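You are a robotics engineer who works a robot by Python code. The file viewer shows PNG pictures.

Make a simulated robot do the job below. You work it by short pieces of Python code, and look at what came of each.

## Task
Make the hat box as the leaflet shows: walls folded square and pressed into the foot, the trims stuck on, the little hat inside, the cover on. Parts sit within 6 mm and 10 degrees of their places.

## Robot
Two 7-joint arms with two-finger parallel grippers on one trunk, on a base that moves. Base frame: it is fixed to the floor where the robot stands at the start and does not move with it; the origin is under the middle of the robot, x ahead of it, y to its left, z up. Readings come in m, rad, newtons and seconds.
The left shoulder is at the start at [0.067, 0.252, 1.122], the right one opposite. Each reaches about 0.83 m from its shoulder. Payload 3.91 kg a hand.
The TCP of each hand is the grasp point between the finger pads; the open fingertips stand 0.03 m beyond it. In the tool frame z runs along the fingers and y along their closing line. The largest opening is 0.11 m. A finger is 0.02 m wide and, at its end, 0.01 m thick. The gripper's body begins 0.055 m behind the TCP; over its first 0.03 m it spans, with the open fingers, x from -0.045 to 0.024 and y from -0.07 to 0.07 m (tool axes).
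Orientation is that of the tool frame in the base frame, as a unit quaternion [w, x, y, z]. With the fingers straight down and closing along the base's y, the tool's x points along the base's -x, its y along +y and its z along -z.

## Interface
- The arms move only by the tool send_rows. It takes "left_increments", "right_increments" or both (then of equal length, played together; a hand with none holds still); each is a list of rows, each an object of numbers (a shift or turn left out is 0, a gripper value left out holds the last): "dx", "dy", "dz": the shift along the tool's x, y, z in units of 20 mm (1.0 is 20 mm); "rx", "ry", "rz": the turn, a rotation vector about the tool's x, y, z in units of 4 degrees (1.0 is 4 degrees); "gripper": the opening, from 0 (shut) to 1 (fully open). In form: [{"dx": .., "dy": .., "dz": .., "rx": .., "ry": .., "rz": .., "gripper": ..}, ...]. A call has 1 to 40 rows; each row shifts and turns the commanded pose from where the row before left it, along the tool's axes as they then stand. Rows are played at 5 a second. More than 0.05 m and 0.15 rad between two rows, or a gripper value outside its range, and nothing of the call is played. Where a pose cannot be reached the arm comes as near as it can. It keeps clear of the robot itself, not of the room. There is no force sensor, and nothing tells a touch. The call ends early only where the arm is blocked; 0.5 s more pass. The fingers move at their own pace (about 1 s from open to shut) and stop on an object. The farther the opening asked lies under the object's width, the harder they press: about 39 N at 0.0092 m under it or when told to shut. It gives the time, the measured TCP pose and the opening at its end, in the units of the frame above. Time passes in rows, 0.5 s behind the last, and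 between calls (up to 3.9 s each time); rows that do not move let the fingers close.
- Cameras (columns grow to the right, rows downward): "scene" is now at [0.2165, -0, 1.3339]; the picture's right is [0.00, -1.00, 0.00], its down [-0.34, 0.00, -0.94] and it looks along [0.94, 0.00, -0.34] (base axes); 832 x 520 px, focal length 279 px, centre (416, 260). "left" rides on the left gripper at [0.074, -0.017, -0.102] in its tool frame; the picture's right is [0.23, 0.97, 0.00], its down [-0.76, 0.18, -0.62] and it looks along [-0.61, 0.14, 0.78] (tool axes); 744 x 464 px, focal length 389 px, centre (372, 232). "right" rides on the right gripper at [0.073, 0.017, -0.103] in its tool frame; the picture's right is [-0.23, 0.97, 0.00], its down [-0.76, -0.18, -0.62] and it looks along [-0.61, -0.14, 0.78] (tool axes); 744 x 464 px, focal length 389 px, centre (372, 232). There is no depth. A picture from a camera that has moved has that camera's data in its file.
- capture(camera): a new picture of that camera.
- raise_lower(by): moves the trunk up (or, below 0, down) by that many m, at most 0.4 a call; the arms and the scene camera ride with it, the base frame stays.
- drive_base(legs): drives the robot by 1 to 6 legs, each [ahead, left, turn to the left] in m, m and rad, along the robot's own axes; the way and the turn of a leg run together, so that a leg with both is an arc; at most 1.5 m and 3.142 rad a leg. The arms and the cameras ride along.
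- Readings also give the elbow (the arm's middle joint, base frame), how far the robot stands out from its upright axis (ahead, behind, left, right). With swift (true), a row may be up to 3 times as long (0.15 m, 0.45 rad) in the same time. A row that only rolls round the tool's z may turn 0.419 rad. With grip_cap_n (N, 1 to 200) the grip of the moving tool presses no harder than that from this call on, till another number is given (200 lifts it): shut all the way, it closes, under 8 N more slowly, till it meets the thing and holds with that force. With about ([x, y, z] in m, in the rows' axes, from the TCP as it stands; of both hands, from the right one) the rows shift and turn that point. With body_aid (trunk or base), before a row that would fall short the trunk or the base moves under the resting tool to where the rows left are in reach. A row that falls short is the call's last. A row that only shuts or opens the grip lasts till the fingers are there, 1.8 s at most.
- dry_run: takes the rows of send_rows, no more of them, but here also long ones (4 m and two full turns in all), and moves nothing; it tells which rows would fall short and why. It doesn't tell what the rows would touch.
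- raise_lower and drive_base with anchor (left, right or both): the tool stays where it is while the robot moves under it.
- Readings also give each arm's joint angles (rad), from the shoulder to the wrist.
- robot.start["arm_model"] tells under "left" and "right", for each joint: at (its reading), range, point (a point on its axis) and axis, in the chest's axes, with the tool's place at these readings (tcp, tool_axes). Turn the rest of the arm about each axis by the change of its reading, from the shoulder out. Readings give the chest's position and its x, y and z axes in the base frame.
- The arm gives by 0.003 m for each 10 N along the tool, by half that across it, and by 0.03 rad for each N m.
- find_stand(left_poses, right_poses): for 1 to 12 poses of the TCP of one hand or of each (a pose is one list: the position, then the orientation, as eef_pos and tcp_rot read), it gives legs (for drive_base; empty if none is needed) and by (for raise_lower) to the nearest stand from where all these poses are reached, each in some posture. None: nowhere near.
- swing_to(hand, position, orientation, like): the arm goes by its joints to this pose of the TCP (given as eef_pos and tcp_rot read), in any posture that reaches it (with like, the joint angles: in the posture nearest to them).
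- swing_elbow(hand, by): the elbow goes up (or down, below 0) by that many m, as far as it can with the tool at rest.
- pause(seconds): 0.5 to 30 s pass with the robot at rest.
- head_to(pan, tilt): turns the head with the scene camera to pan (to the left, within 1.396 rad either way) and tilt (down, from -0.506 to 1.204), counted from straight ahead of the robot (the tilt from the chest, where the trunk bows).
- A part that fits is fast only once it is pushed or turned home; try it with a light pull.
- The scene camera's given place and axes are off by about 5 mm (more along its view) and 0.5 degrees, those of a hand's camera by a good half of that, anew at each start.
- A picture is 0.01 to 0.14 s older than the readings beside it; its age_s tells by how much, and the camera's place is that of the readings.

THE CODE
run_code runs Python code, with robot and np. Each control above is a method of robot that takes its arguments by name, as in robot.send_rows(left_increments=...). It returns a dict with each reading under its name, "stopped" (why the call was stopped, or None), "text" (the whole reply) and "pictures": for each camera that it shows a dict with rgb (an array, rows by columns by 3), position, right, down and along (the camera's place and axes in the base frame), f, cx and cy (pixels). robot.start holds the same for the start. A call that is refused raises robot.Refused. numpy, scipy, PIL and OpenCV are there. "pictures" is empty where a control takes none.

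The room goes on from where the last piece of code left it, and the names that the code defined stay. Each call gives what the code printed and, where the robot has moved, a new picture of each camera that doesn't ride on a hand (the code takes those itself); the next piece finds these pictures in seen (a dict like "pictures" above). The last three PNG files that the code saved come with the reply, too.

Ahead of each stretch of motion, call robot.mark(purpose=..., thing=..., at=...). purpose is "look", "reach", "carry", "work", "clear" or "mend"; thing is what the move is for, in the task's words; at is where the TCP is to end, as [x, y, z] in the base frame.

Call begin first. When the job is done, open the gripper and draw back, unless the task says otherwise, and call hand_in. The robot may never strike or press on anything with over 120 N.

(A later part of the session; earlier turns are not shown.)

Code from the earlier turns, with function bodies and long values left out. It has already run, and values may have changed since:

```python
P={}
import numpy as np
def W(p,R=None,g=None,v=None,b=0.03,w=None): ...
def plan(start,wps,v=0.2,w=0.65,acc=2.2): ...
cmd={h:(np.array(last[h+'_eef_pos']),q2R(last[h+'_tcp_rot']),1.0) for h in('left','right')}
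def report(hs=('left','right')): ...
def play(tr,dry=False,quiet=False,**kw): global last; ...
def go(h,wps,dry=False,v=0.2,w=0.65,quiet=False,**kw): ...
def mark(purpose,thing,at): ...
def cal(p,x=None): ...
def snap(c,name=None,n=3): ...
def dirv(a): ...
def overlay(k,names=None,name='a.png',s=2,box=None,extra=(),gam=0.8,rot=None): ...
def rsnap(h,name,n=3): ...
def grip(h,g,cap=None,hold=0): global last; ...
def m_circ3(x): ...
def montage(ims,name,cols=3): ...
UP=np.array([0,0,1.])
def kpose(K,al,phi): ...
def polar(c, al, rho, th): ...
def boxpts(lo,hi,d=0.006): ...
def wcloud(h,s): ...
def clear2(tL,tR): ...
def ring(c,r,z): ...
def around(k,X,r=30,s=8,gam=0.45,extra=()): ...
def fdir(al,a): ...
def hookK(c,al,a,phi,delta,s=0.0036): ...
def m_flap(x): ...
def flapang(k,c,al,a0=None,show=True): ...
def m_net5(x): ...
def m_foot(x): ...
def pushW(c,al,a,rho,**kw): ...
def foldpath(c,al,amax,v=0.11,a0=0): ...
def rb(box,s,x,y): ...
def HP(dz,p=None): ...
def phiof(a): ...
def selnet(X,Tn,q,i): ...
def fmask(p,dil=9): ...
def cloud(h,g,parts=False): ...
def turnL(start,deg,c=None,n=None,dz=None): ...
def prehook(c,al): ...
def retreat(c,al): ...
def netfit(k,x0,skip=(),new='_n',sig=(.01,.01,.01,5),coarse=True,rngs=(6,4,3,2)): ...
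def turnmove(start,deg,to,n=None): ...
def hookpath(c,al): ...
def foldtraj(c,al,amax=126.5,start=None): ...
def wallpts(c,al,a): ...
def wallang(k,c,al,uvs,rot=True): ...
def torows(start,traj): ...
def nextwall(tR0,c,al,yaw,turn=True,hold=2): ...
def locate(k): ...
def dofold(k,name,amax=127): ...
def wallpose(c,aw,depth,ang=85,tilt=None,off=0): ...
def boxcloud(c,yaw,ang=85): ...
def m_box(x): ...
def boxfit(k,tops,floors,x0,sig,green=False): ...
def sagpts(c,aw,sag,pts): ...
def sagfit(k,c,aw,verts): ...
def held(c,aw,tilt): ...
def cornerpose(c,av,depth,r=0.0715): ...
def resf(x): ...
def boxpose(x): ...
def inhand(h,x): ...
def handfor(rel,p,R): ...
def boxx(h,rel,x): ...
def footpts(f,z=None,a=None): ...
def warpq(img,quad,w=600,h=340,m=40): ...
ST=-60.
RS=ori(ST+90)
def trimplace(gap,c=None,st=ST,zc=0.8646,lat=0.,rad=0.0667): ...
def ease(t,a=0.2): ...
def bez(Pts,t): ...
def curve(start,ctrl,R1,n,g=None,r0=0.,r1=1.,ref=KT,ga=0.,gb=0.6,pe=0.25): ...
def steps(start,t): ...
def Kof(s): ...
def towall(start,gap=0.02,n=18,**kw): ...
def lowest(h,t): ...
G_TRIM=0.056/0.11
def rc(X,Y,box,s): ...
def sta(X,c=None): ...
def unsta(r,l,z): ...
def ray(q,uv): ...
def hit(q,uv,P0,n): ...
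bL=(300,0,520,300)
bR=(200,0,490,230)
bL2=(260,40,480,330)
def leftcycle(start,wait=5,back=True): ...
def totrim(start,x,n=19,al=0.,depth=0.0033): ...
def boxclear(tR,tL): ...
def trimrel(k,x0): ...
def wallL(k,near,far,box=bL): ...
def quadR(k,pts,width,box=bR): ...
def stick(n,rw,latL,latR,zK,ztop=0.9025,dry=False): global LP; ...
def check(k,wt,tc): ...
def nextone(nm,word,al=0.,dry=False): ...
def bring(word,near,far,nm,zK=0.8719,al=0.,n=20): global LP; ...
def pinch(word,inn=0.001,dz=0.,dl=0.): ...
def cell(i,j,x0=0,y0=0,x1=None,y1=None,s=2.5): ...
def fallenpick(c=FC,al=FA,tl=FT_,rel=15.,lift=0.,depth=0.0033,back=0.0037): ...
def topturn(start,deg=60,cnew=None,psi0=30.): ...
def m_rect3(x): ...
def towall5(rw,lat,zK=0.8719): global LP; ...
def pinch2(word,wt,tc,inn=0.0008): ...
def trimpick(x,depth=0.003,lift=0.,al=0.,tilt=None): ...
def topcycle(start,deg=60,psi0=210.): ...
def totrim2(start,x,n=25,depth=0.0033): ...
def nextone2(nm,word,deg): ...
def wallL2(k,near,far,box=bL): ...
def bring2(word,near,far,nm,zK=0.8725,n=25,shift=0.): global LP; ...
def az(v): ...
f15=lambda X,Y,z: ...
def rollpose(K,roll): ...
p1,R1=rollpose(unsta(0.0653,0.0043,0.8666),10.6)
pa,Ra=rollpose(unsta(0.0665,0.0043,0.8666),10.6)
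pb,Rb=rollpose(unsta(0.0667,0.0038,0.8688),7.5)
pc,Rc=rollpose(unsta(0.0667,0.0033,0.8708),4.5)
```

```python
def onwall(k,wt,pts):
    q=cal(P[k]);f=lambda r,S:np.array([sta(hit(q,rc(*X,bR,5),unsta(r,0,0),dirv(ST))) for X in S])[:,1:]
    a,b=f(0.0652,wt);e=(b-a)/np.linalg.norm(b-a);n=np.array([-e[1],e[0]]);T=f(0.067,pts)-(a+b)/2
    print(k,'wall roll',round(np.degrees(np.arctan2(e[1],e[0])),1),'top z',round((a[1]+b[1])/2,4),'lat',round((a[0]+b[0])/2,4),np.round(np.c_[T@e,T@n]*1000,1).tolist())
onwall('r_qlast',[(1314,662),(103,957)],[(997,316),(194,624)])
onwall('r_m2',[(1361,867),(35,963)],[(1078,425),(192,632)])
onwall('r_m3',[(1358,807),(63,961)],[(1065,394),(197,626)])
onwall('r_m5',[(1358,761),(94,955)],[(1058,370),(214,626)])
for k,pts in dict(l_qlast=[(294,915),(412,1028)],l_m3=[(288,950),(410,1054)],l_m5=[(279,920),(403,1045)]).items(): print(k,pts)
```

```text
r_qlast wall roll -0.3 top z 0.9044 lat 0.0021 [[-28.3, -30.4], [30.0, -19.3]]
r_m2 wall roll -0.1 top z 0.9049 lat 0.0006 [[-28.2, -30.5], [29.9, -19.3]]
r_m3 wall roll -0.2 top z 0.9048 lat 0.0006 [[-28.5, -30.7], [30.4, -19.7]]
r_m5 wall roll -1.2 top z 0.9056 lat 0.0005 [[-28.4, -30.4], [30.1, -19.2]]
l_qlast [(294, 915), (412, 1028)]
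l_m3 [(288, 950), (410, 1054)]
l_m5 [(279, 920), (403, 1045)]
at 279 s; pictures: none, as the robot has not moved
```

```python
p,R,g=cmd['right'];pq,Rq=rollpose(unsta(0.0675,0.0038,0.8672),10.7)
tR=[(p,R,0.595),(p,R,0.595)]+plan((p,R,0.595),[W(pq,Rq,0.595)],0.05,0.3)
L0=cmd['left'][0];L1=unsta(0.0645,-0.0012,0.9190)
tL=[cmd['left']]+plan(cmd['left'],[W(L1,RS,0.17,v=0.08)],0.2,0.65)
mark('mend','last striped trim, stuck askew: hold the wall and peel it off',pq)
play({'left':tL,'right':tR},grip_cap_n=200)
rsnap('right','r_m6');rsnap('left','l_m6')
overlay('r_m6',[],name='a.png',s=5,box=bR,gam=0.6);overlay('l_m6',[],name='b.png',s=5,box=bL,gam=0.6)
```

```text
NOTE ["left joints allow a turn about the tool's z of: [1.745, -4.189]", "right joints allow a turn about the tool's z of: [5.585, -1.396]"]
left p [ 0.5487 -0.1838  0.917 ] err mm [ 1.8 -0.3 -2. ] rot err deg [-0.2  -0.25 -0.08] grip 0.0183 
   q [2.084, 0.173, -1.646, 1.593, -1.552, 1.497, -1.201] elbow [0.4129, 0.247, 1.1274]
right p [ 0.5673 -0.2112  0.8645] err mm [-1.3 -0.7 -1.2] rot err deg [-0.29  0.12  0.2 ] grip 0.0657 
   q [1.34, 0.422, -0.948, 1.239, -0.96, 1.452, -1.716] elbow [0.5218, -0.3935, 0.93]
t 281.0 stopped None chest [0.1625, -0.1224, 1.1323] [0.8444, 0.2575, -0.4697]
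at 281 s; pictures: scene, a.png, b.png
```

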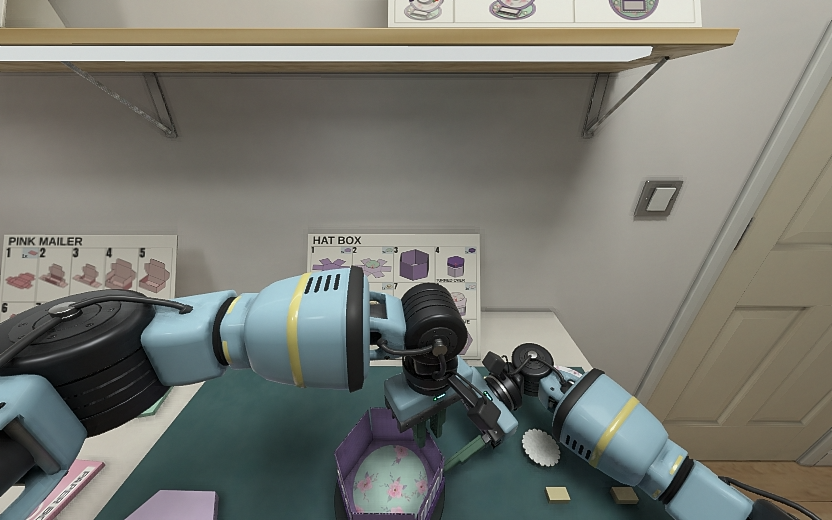

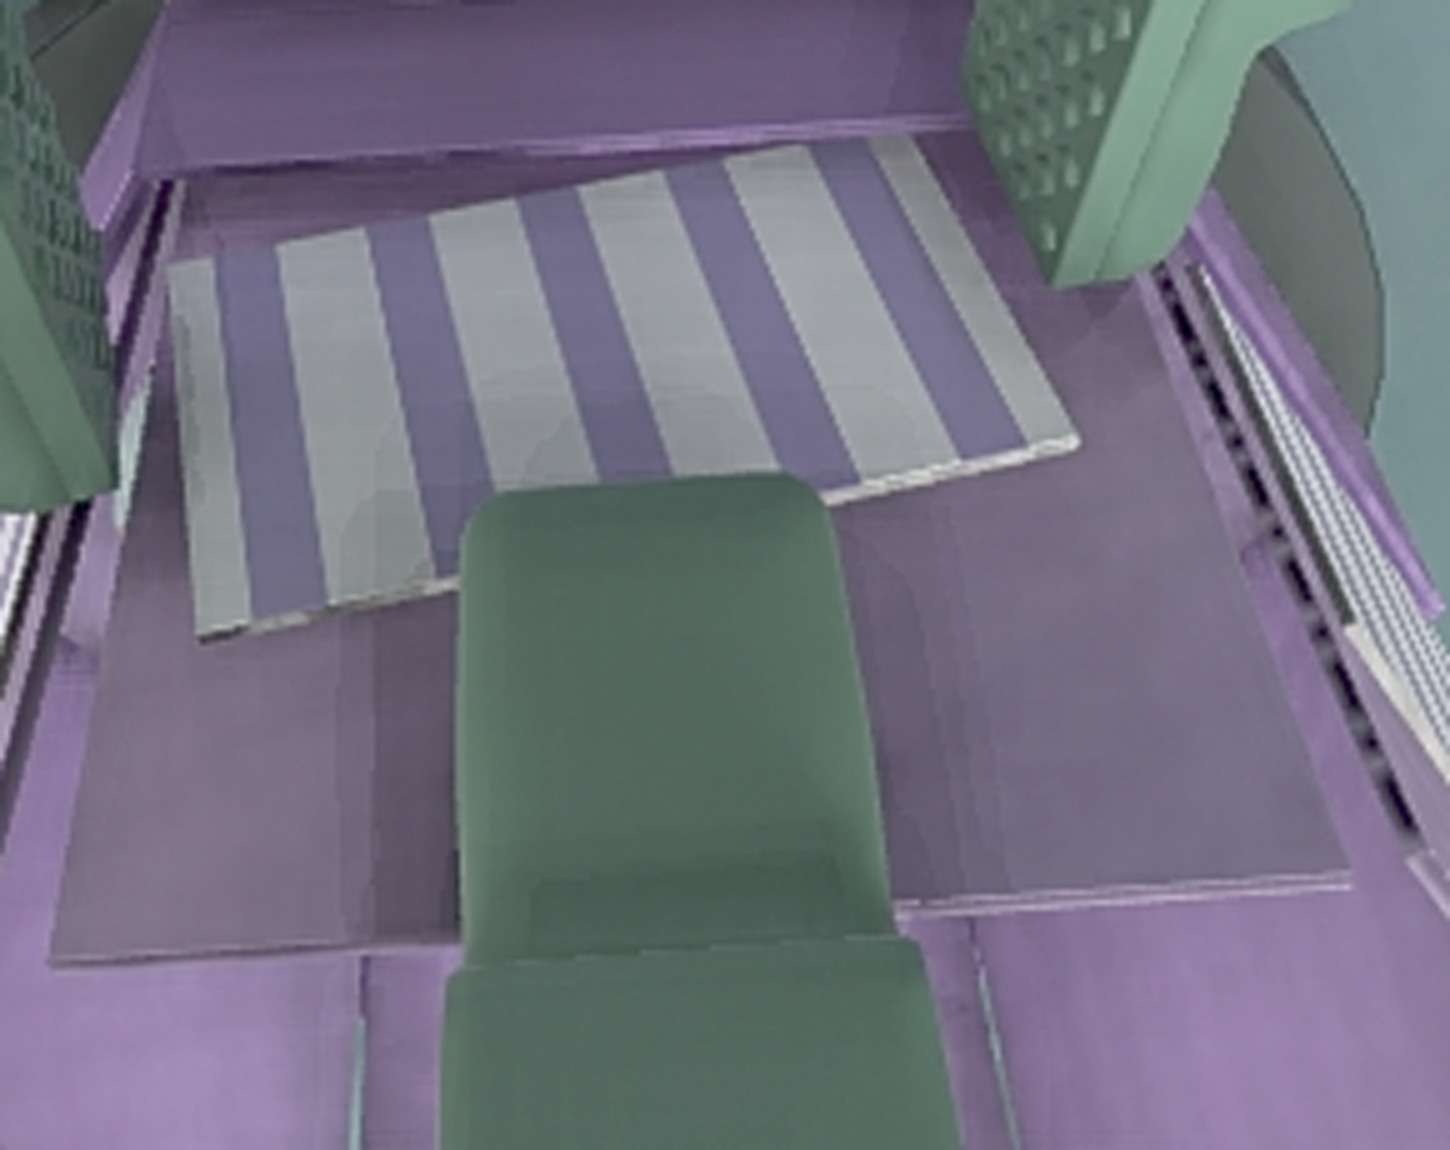

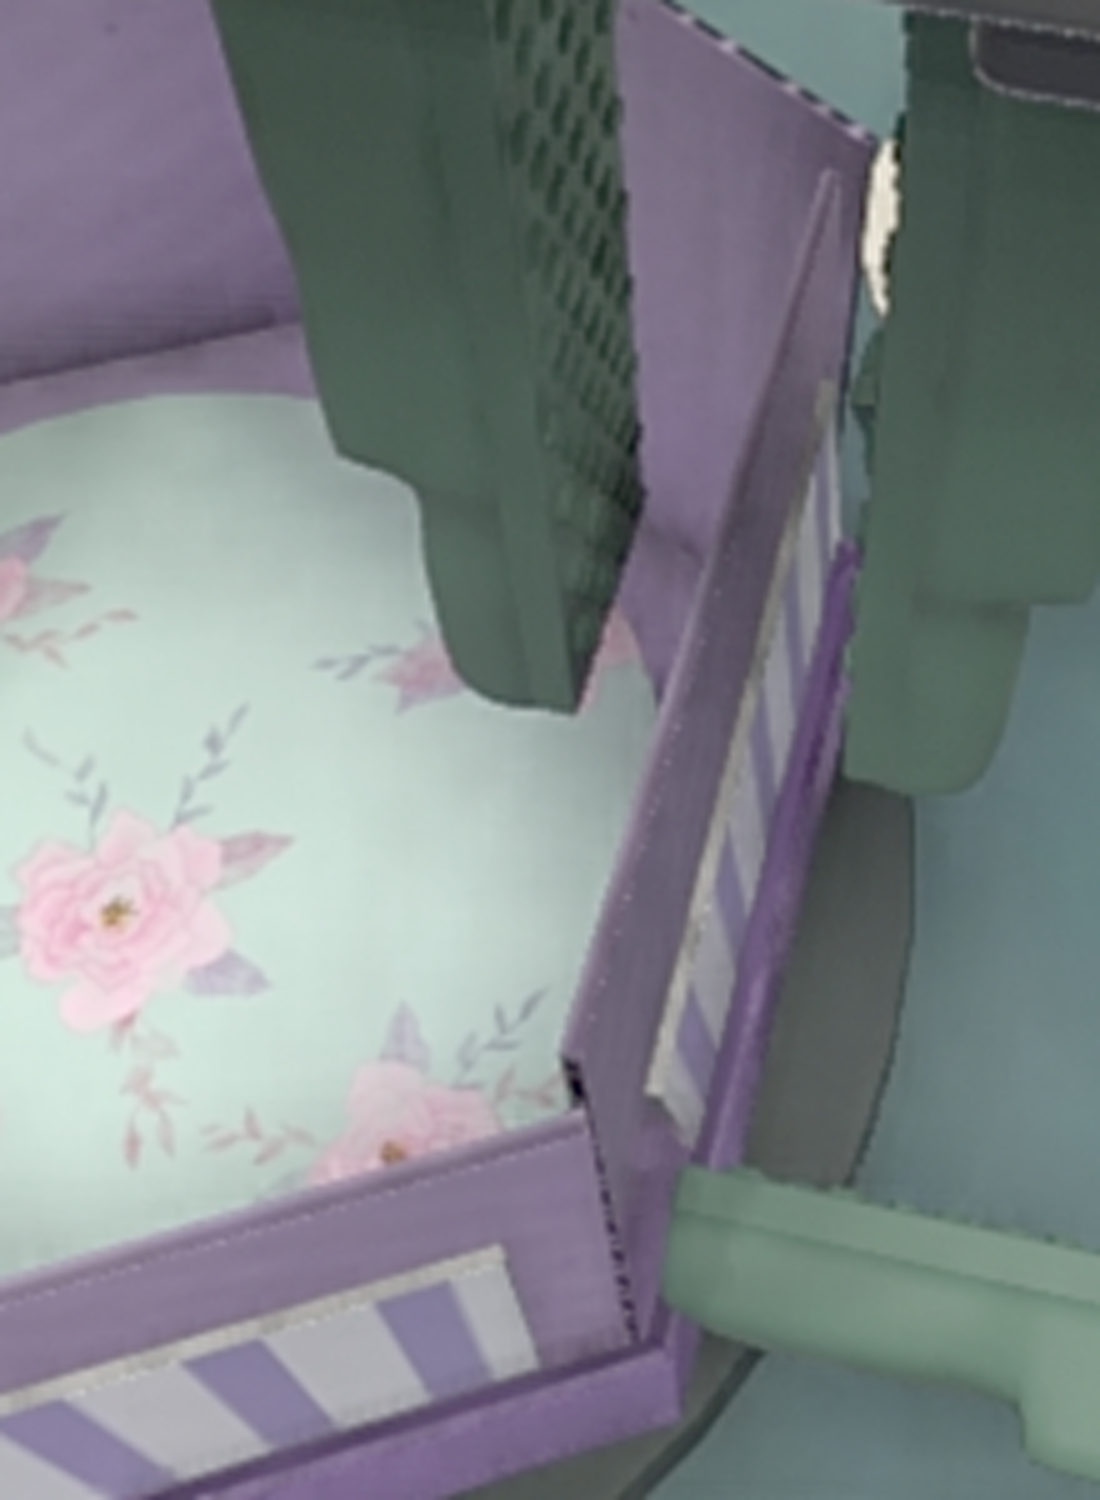

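```python
wl=wallL2('l_m6',(570,1058),(828,175));ql=cal(P['l_m6'])
E=[np.round(sta(hit(ql,rc(*X,bL,5),unsta(0,wl[1]-0.03715,0),dirv(ST+90))),4) for X in [(570,1062),(602,1200),(630,1335)]];print(E,'lean',np.degrees(np.arctan2(E[2][0]-E[0][0],E[0][2]-E[2][2])))
print('K corner',np.round(sta(hit(ql,rc(682,1172,bL,5),[0,0,0.8672-0.0061-0.0015],UP)),4),'cmd',sta(Kof(cmd['right'])))
onwall('r_m6',[(1351,874),(50,960)],[(1080,436),(199,636)])
qr=cal(P['r_m6']);C4=np.array([sta(hit(qr,rc(*X,bR,5),unsta(0.067,0,0),dirv(ST))) for X in [(1080,436),(199,636),(168,266)]]);print('trim centre (right frame)',(C4[0]+C4[2])/2,np.linalg.norm(C4[0]-C4[1]))
```

```text
left: top corners [ 0.0631 -0.0388  0.9025] [0.0638 0.0355 0.9025]
[array([ 0.063 , -0.0388,  0.9017]), array([ 0.0635, -0.0388,  0.8729]), array([ 0.064 , -0.0388,  0.831 ])] lean 0.8103530282761295
K corner [ 0.0675 -0.0321  0.8596] cmd [0.0675 0.0038 0.8672]
r_m6 wall roll -0.3 top z 0.9044 lat -0.0001 [[-28.4, -30.6], [30.2, -19.3]]
trim centre (right frame) [0.067  0.0039 0.8625] 0.05965869573208011
at 281 s; pictures: none, as the robot has not moved
```

```python
L1=unsta(0.0636,-0.0016,0.9190)
pq1,_=rollpose(unsta(0.0672,0.0032,0.8672),10.7);pq2,_=rollpose(unsta(0.0638,0.0032,0.8672),10.7)
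play({'left':[(L1,RS,0.1),(L1,RS,0.04),(L1,RS,0),(L1,RS,0),(L1,RS,0)],'right':[(pq1,Rq,0.566)]*4+[((pq1+pq2)/2,Rq,0.566),(pq2,Rq,0.566)]},grip_cap_n=200)
rsnap('right','r_m7');rsnap('left','l_m7')
play({'right':[(pq2,Rq,0.49)]*4},grip_cap_n=13)
rsnap('right','r_m8');rsnap('left','l_m8')
overlay('r_m7',[],name='a.png',s=5,box=bR,gam=0.6);overlay('r_m8',[],name='b.png',s=5,box=bR,gam=0.6);overlay('l_m8',[],name='c.png',s=5,box=bL,gam=0.6)
```

```text
NOTE ["left joints allow a turn about the tool's z of: [1.745, -4.189]", "right joints allow a turn about the tool's z of: [5.585, -1.396]"]
left p [ 0.5482 -0.1825  0.9161] err mm [ 2.1  0.4 -2.9] rot err deg [-0.2  -0.25 -0.08] grip 0.0 
   q [2.084, 0.176, -1.646, 1.597, -1.553, 1.496, -1.199] elbow [0.4179, 0.2477, 1.1294]
right p [ 0.5664 -0.2101  0.8646] err mm [ 0.2 -2.5 -1.1] rot err deg [-0.37  0.09 -0.07] grip 0.0628 
   q [1.337, 0.421, -0.949, 1.248, -0.962, 1.443, -1.71] elbow [0.5258, -0.3929, 0.9281]
t 283.1 stopped None chest [0.1626, -0.1223, 1.1323] [0.8444, 0.2574, -0.4698]
NOTE ["right joints allow a turn about the tool's z of: [5.585, -1.396]"]
right p [ 0.566  -0.21    0.8645] err mm [-0.2 -2.4 -1.2] rot err deg [-0.07  0.16 -0.22] grip 0.0591 
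   q [1.333, 0.421, -0.948, 1.25, -0.96, 1.442, -1.714] elbow [0.5211, -0.3935, 0.9288]
t 284.5 stopped None chest [0.1625, -0.1223, 1.1323] [0.8444, 0.2575, -0.4698]
at 285 s; pictures: scene, a.png, b.png, c.png
```

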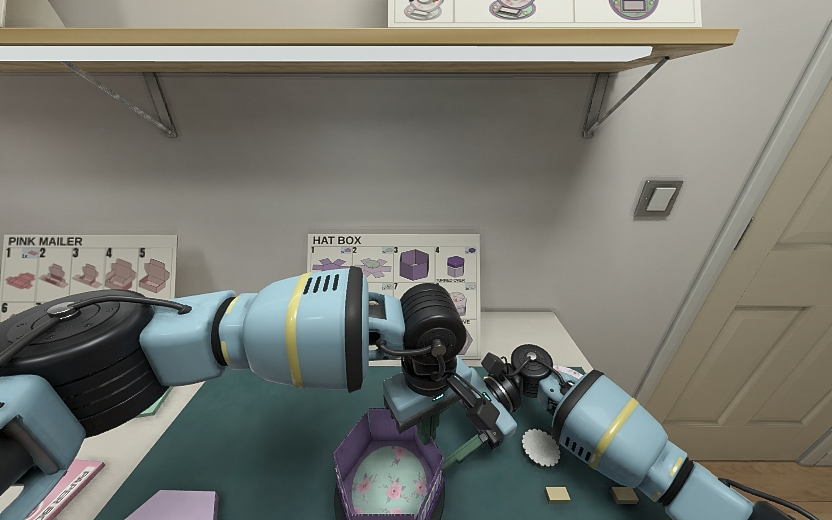

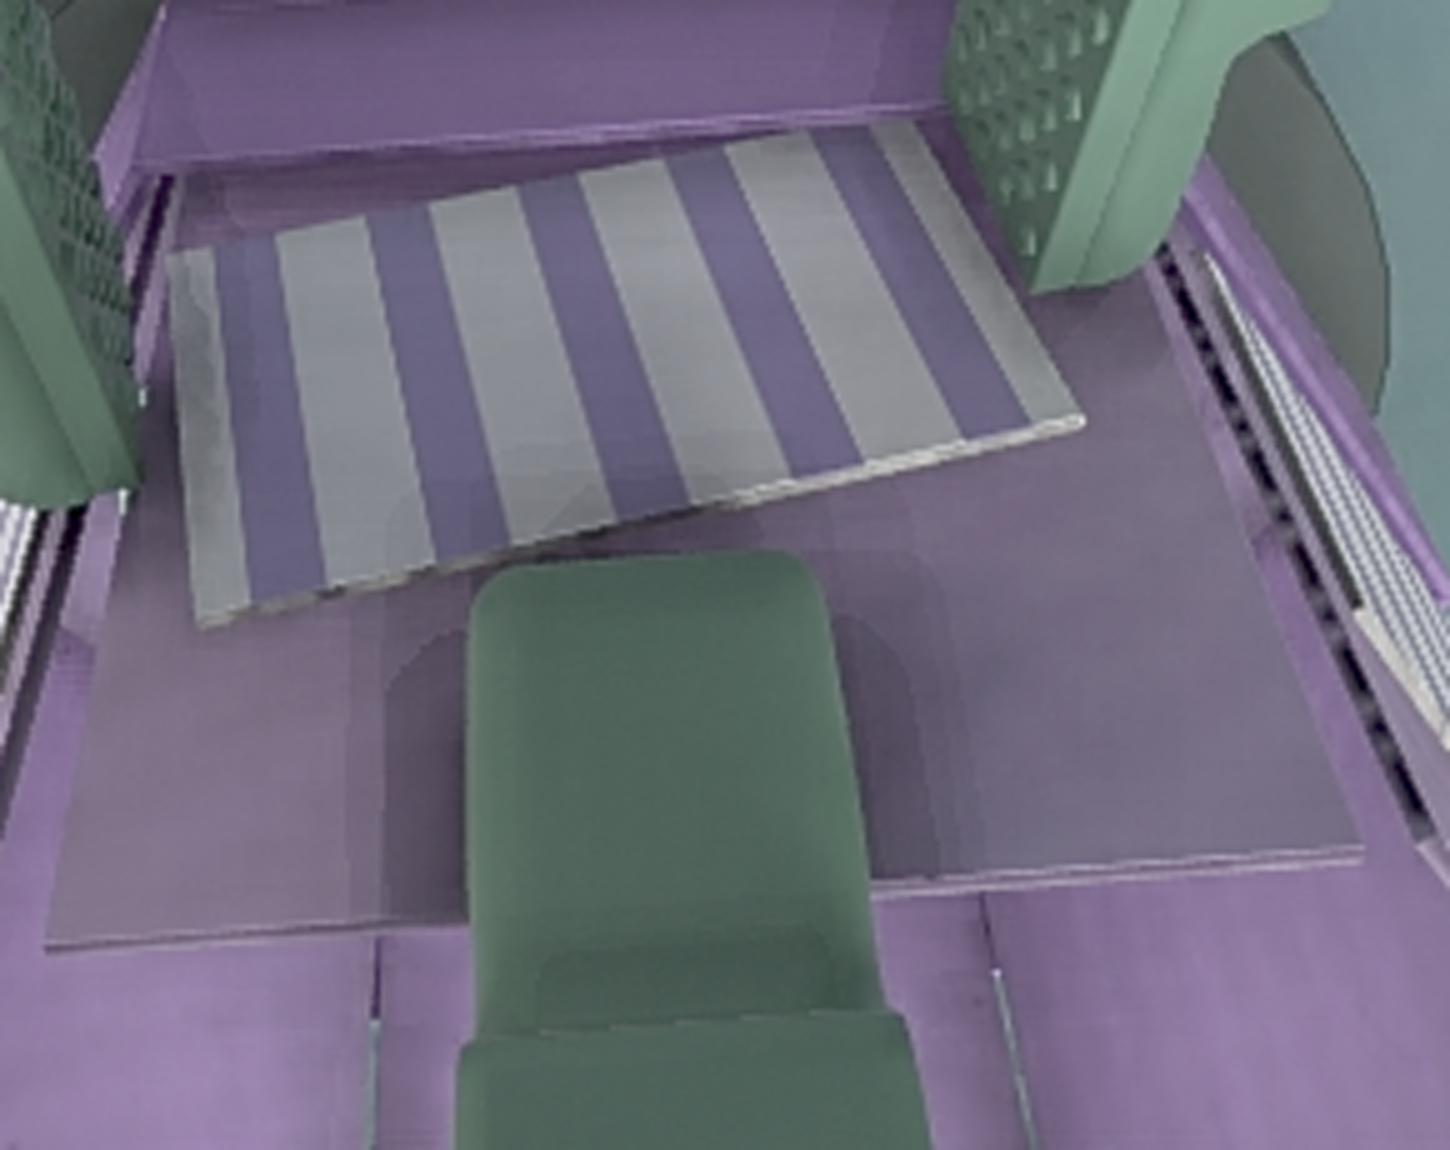

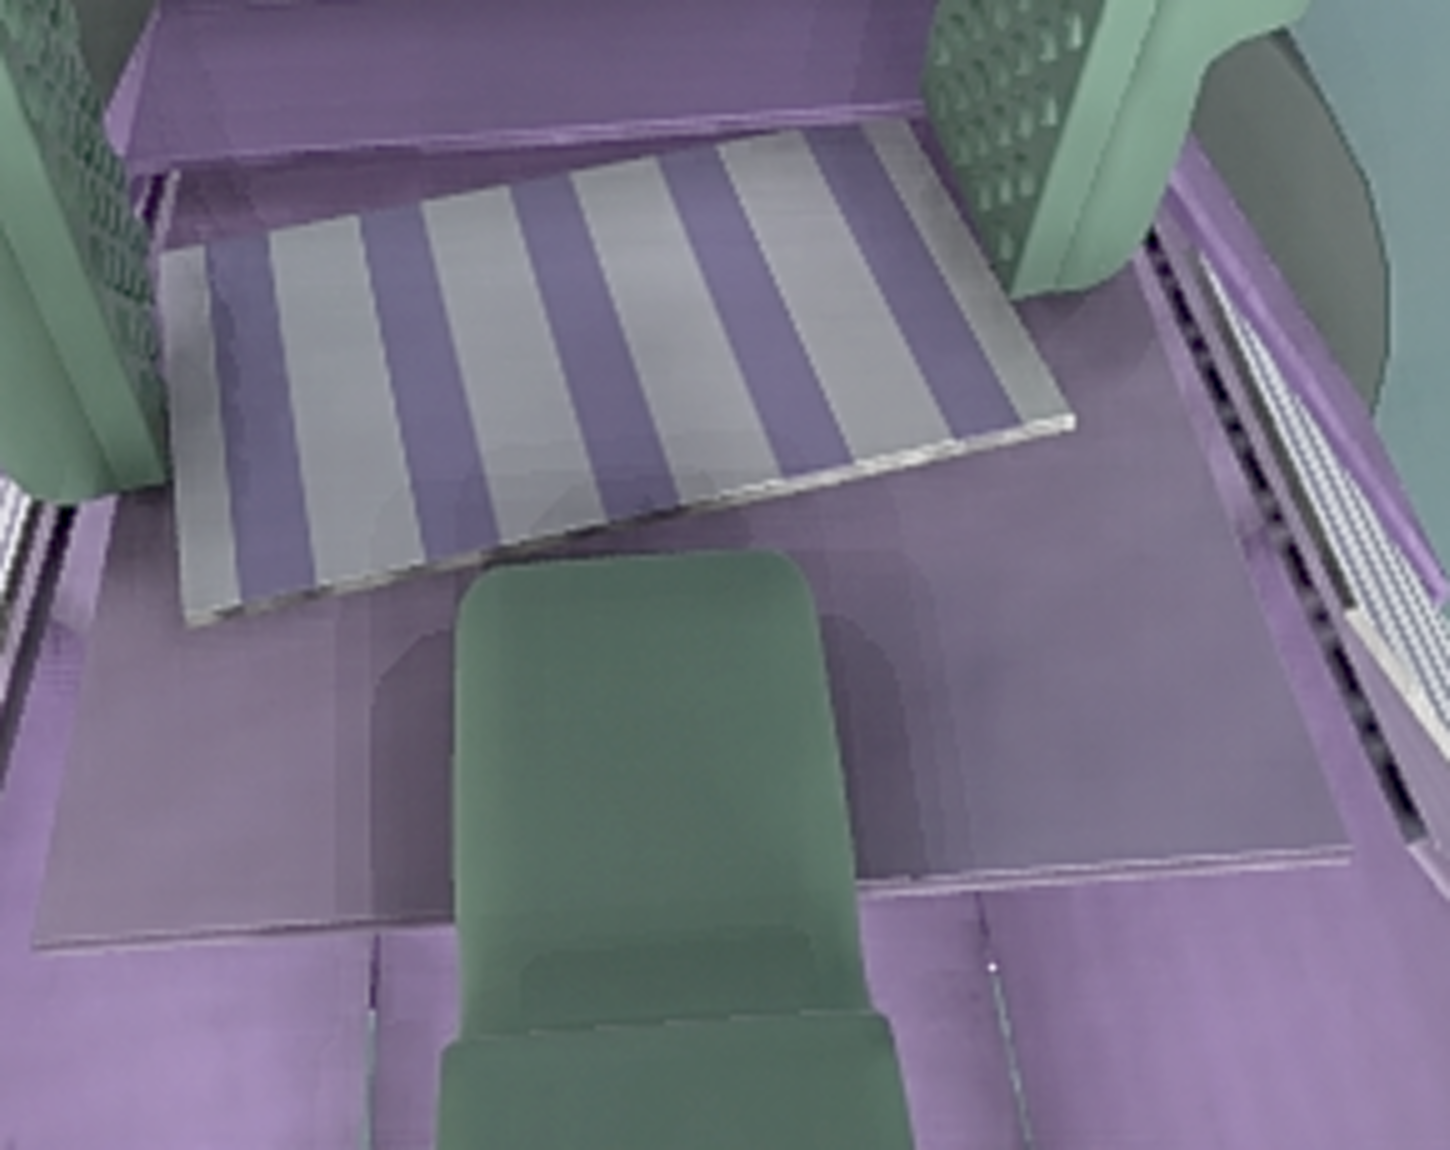

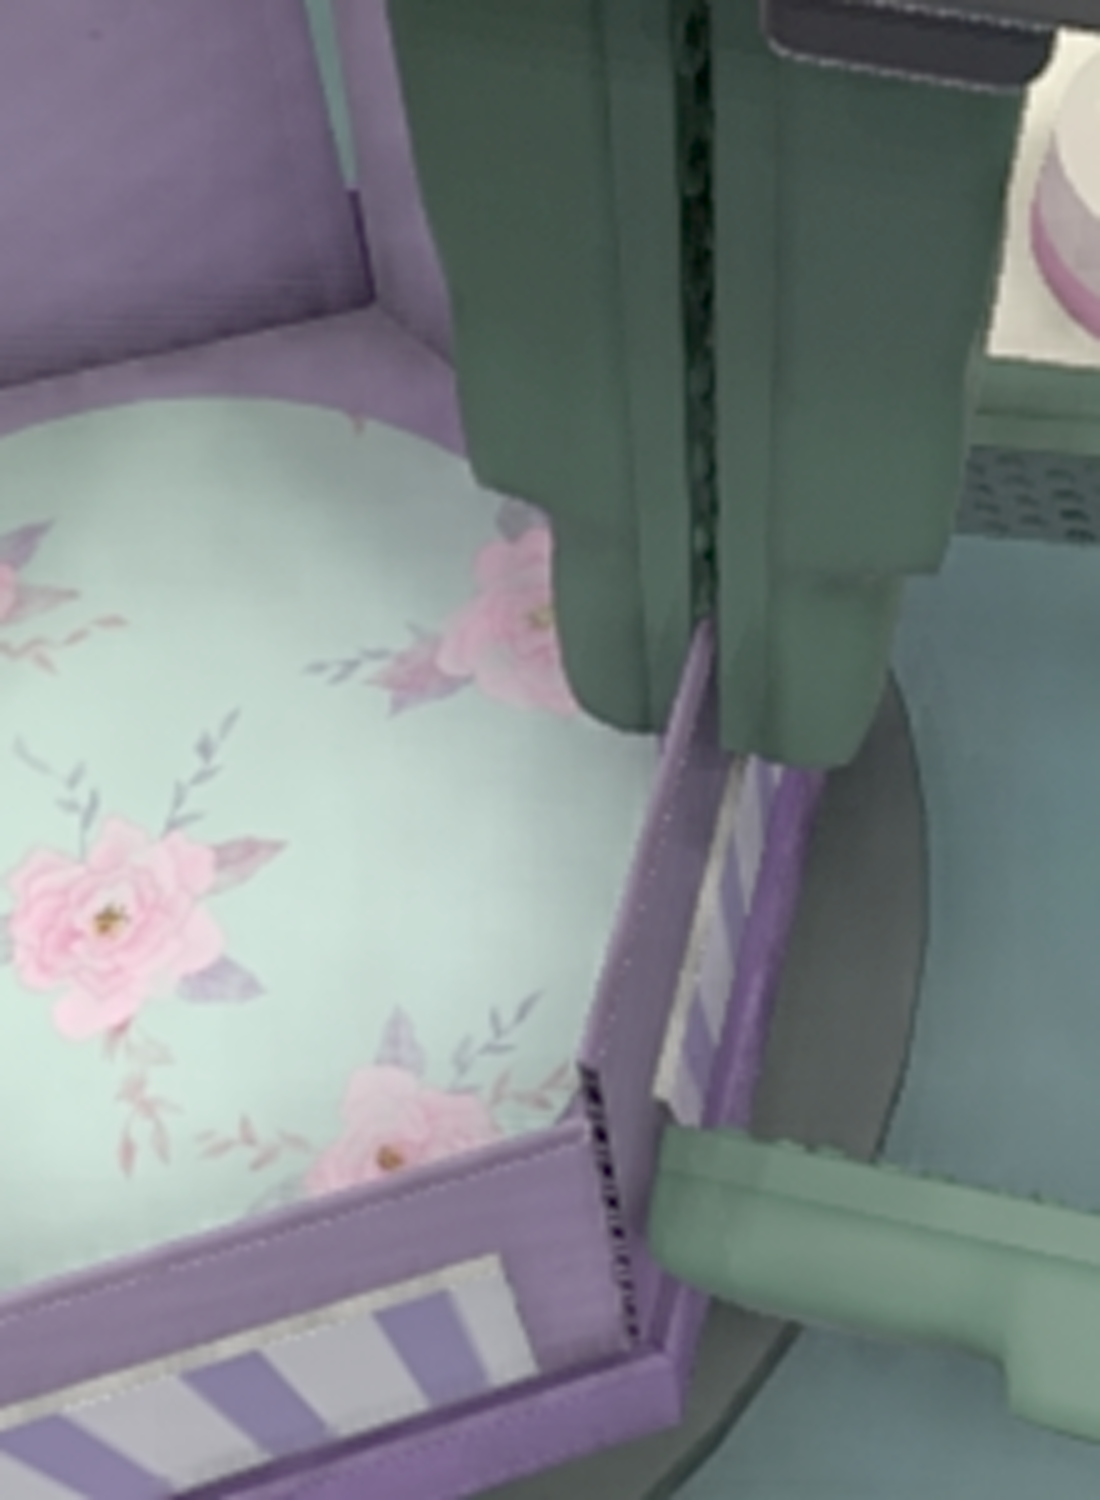

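```python
import inspect
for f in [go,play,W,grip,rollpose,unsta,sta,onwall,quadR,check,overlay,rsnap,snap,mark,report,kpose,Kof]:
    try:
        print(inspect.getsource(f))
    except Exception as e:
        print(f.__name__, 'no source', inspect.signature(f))
print(cmd)
```

```text
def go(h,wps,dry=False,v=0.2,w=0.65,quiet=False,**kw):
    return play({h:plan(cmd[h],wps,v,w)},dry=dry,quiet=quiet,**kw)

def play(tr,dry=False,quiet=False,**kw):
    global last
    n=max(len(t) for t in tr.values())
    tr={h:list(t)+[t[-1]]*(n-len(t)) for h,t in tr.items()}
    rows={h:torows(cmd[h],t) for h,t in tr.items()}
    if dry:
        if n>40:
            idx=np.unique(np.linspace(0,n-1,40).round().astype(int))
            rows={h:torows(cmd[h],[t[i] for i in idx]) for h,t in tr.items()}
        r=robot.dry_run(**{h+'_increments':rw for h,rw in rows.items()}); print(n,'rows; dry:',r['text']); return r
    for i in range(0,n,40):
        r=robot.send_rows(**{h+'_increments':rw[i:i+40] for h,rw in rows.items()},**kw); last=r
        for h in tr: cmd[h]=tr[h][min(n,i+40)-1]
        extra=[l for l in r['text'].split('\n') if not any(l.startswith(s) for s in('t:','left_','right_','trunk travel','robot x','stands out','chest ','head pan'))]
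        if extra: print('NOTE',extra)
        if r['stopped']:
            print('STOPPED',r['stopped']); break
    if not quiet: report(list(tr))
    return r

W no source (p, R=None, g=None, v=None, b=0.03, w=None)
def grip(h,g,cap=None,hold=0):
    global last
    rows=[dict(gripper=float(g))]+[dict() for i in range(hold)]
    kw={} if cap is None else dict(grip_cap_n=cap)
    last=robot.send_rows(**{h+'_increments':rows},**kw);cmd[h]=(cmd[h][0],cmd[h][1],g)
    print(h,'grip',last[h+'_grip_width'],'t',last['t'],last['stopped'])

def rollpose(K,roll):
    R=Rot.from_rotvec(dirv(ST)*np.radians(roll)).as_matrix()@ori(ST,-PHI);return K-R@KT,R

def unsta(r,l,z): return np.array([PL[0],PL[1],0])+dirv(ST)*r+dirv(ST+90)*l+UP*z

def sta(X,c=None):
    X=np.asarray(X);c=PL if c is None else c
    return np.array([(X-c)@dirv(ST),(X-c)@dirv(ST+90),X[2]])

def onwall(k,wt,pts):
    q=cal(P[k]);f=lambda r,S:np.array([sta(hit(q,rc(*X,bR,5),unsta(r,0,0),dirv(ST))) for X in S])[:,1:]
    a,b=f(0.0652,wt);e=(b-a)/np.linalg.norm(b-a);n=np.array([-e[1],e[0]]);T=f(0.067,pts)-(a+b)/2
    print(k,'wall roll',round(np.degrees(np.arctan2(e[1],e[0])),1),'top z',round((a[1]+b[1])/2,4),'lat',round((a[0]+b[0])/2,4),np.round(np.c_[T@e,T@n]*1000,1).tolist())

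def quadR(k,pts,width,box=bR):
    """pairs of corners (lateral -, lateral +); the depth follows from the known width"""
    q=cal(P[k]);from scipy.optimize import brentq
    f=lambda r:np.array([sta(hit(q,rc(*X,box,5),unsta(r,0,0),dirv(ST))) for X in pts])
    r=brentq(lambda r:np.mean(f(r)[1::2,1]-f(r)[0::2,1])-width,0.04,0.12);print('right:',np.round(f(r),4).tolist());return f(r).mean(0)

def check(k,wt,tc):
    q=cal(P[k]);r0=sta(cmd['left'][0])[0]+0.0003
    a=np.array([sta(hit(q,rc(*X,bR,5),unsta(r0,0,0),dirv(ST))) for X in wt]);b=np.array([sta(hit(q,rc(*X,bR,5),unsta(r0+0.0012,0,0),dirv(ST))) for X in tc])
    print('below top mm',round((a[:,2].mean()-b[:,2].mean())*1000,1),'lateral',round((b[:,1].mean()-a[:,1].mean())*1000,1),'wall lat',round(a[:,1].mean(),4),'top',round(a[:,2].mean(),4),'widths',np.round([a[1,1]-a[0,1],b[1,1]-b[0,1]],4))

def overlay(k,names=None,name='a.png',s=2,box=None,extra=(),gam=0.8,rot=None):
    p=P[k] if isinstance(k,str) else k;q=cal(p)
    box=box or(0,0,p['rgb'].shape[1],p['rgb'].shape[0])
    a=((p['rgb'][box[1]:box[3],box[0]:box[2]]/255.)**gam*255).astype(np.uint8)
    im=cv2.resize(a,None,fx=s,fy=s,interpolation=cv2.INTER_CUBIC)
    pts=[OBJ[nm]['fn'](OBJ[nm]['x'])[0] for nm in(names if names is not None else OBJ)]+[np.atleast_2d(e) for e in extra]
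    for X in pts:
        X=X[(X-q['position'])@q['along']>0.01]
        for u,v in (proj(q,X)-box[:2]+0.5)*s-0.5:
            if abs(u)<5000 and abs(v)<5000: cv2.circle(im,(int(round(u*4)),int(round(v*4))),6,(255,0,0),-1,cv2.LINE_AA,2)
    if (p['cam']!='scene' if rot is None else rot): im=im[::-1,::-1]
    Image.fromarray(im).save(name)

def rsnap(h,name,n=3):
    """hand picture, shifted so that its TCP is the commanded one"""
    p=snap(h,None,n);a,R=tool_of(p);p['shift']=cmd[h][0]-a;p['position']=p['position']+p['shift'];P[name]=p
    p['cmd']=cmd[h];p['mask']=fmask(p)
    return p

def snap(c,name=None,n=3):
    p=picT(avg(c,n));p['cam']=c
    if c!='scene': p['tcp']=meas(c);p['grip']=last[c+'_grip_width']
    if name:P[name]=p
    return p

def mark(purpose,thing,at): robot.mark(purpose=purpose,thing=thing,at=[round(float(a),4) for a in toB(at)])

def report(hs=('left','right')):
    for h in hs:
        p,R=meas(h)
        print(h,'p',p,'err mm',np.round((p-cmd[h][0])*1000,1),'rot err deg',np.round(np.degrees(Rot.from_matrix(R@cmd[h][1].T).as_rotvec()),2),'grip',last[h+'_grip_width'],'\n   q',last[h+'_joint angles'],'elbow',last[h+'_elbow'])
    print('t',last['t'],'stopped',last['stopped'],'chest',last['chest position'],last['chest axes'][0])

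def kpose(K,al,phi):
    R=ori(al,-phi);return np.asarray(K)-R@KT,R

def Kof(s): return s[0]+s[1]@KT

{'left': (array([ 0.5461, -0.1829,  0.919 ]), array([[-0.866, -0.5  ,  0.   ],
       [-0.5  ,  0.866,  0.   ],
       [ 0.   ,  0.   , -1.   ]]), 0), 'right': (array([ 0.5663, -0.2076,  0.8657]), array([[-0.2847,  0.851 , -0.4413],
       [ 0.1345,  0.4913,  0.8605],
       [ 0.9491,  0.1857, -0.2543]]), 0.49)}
at 285 s; pictures: none, as the robot has not moved
```

```python
rsnap('right','m0r');rsnap('left','m0l')
overlay('m0r',[], 'a.png',5,bR)
overlay('m0l',[], 'b.png',2)
overlay('m0r',[], 'c.png',2)
report()
print(sta(Kof(cmd['right'])),sta(cmd['left'][0]))
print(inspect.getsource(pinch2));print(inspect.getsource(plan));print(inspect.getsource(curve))
```

```text
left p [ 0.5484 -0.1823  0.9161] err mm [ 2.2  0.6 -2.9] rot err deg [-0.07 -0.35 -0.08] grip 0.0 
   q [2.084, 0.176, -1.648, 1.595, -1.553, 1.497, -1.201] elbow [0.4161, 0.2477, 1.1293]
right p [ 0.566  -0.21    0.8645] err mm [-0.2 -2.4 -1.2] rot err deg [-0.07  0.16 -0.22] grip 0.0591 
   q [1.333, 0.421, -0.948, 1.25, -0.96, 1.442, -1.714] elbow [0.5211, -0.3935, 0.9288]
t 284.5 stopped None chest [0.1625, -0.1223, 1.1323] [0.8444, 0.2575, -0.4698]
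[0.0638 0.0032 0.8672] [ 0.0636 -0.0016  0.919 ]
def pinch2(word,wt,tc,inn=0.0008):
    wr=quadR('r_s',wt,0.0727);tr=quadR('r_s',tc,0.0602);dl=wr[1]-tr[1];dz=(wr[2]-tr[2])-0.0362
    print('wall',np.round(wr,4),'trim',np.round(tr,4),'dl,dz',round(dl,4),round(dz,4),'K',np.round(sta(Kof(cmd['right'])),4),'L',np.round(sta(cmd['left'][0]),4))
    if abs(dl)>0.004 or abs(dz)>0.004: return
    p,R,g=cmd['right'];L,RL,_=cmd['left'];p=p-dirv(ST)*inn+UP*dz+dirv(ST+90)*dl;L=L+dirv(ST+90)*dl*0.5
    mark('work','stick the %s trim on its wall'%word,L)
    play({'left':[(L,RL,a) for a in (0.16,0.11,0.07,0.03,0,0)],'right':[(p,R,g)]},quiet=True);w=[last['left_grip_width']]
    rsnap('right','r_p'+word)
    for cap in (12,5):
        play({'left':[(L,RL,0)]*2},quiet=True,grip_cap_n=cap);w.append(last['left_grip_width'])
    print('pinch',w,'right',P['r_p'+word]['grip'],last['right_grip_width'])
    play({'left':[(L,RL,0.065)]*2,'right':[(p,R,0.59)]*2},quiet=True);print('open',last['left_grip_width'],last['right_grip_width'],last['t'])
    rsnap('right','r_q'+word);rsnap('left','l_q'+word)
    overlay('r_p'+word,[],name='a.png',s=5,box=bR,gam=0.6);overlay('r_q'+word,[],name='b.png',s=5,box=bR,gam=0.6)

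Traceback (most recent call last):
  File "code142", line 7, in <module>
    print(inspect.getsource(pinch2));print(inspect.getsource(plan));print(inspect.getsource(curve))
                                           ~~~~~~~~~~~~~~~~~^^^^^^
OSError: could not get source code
at 285 s; pictures: a.png, b.png, c.png
```

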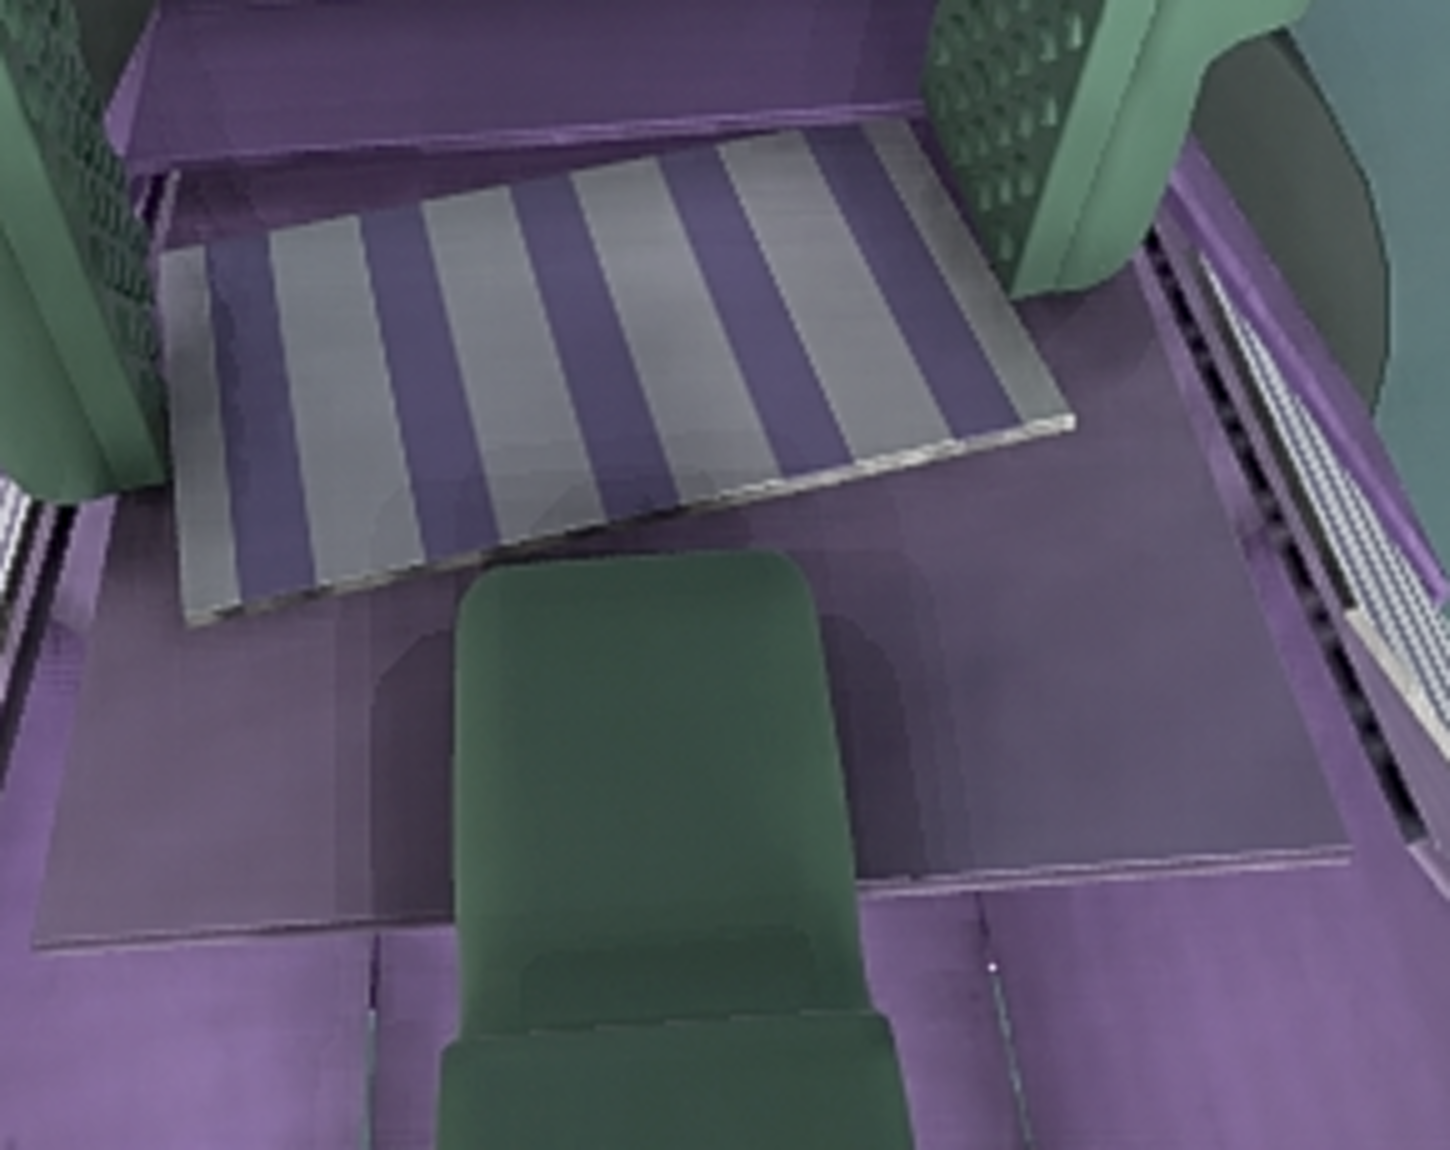

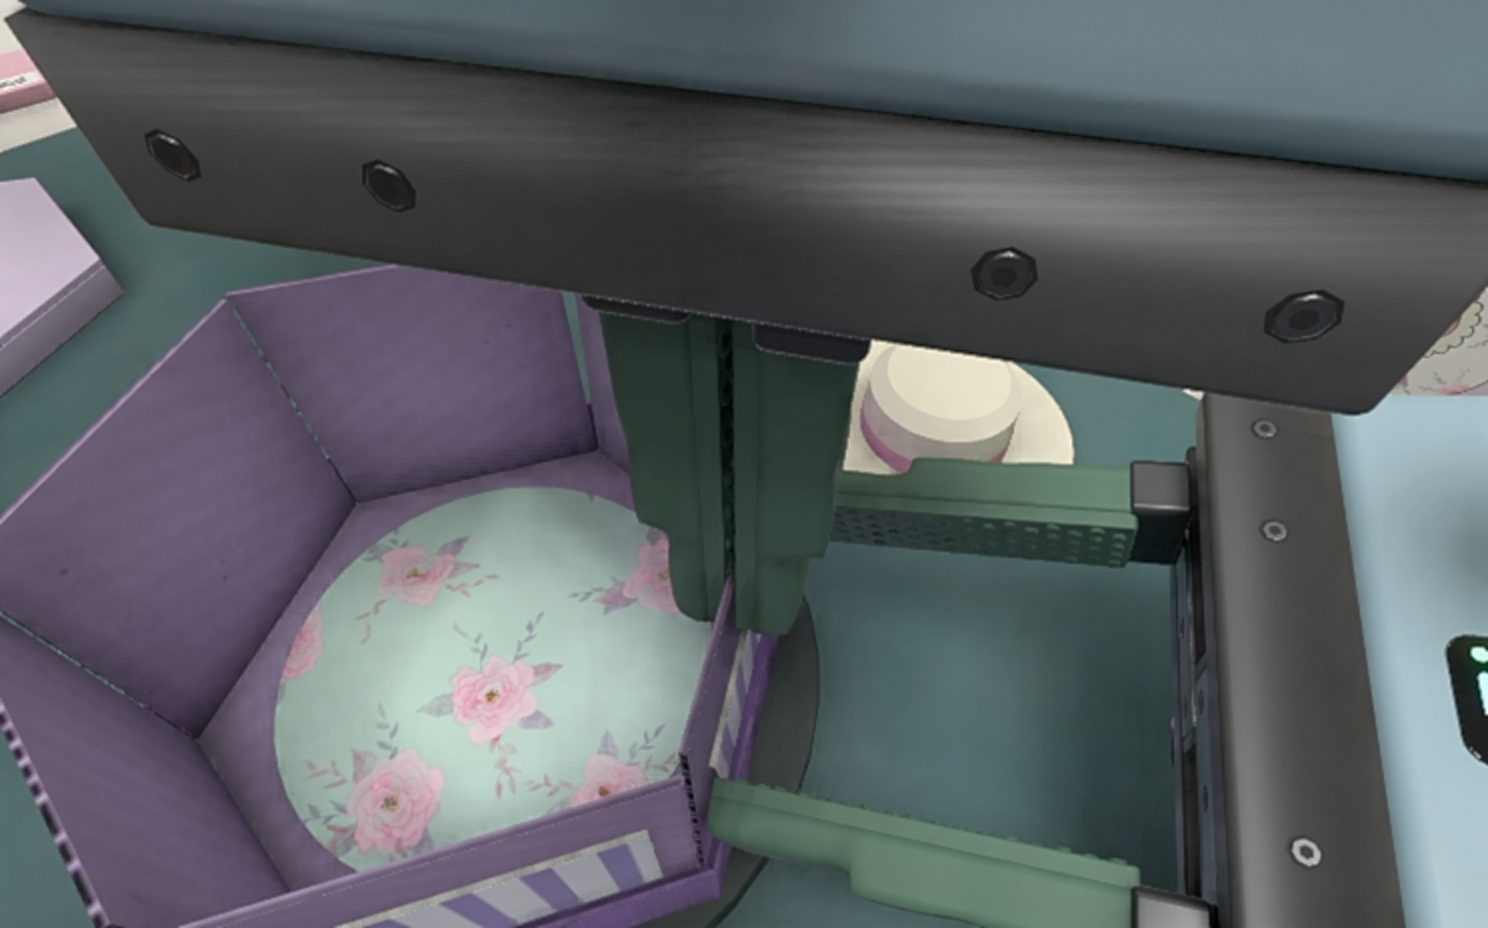

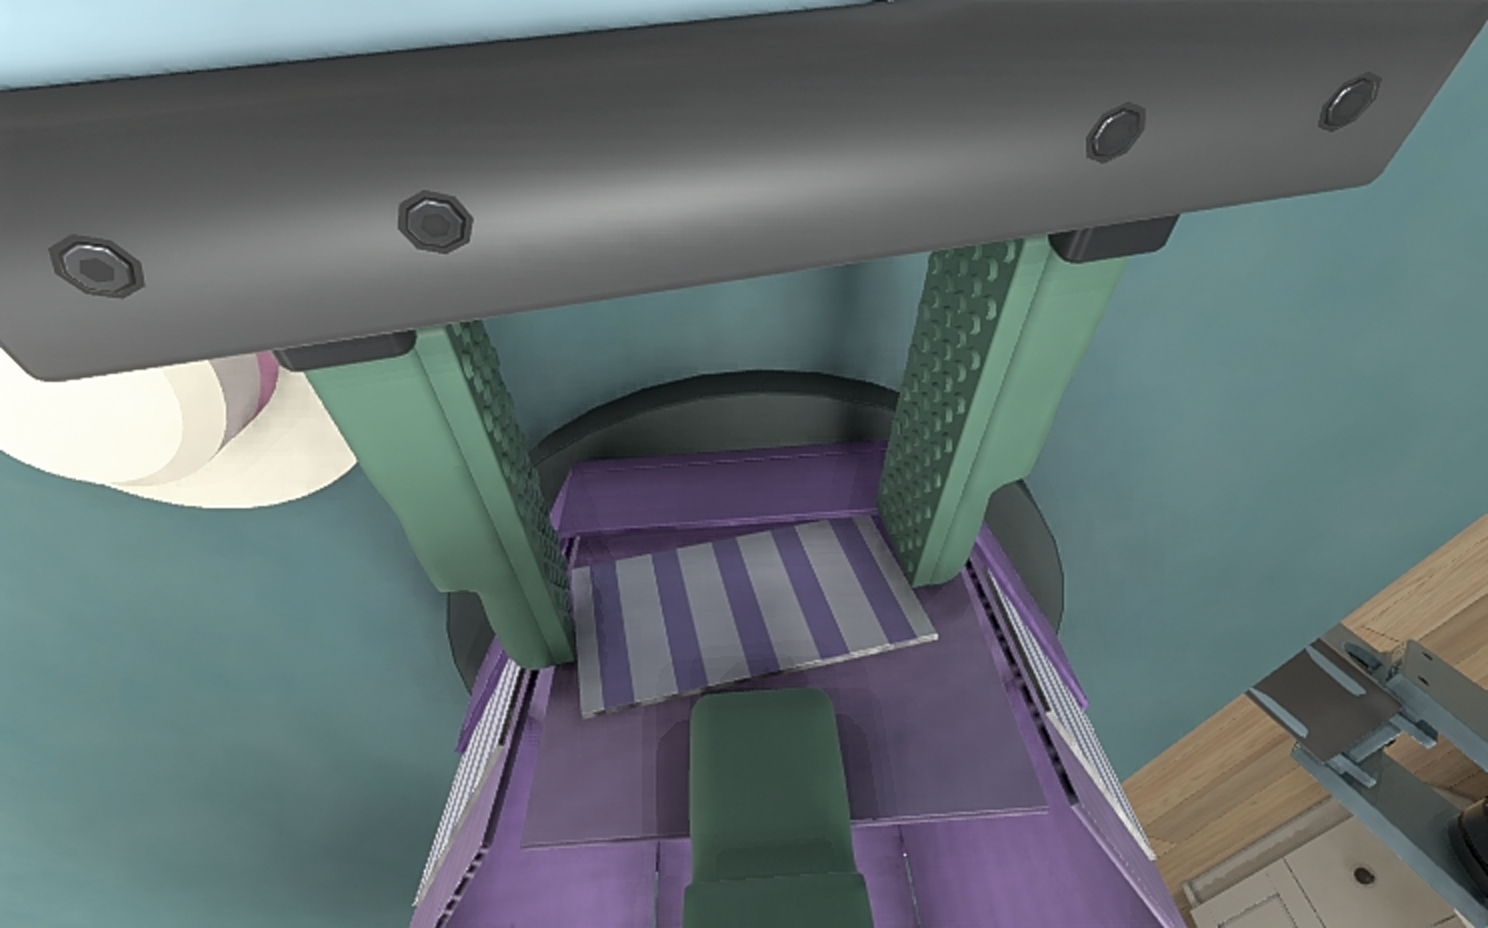

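```python
K0=unsta(0.0638,0.0032,0.8672);K1=unsta(0.0650,-0.0003,0.8737)
tr=[]
for s in (0.15,0.35,0.6,0.85,1,1):
    K=K0+(K1-K0)*s; K=K-dirv(ST)*0.0012*(s-s**3)
    p,R=rollpose(K,10.7*(1-s));tr.append((p,R,0.49))
mark('mend','level the last trim on its wall',tr[-1][0])
play({'right':tr})
rsnap('right','m1r');rsnap('left','m1l')
overlay('m1r',[], 'a.png',5,bR,gam=0.6)
overlay('m1l',[], 'b.png',5,bL2,gam=0.6)
```

```text
NOTE ["right joints allow a turn about the tool's z of: [5.236, -1.571]"]
right p [ 0.5645 -0.2119  0.8714] err mm [ 0.9 -1.4 -0.7] rot err deg [-0.24  0.18  0.23] grip 0.0537 
   q [1.372, 0.421, -0.983, 1.23, -0.93, 1.485, -1.534] elbow [0.5295, -0.392, 0.9367]
t 286.1 stopped None chest [0.1625, -0.1223, 1.1323] [0.8444, 0.2575, -0.4698]
at 286 s; pictures: scene, a.png, b.png
```

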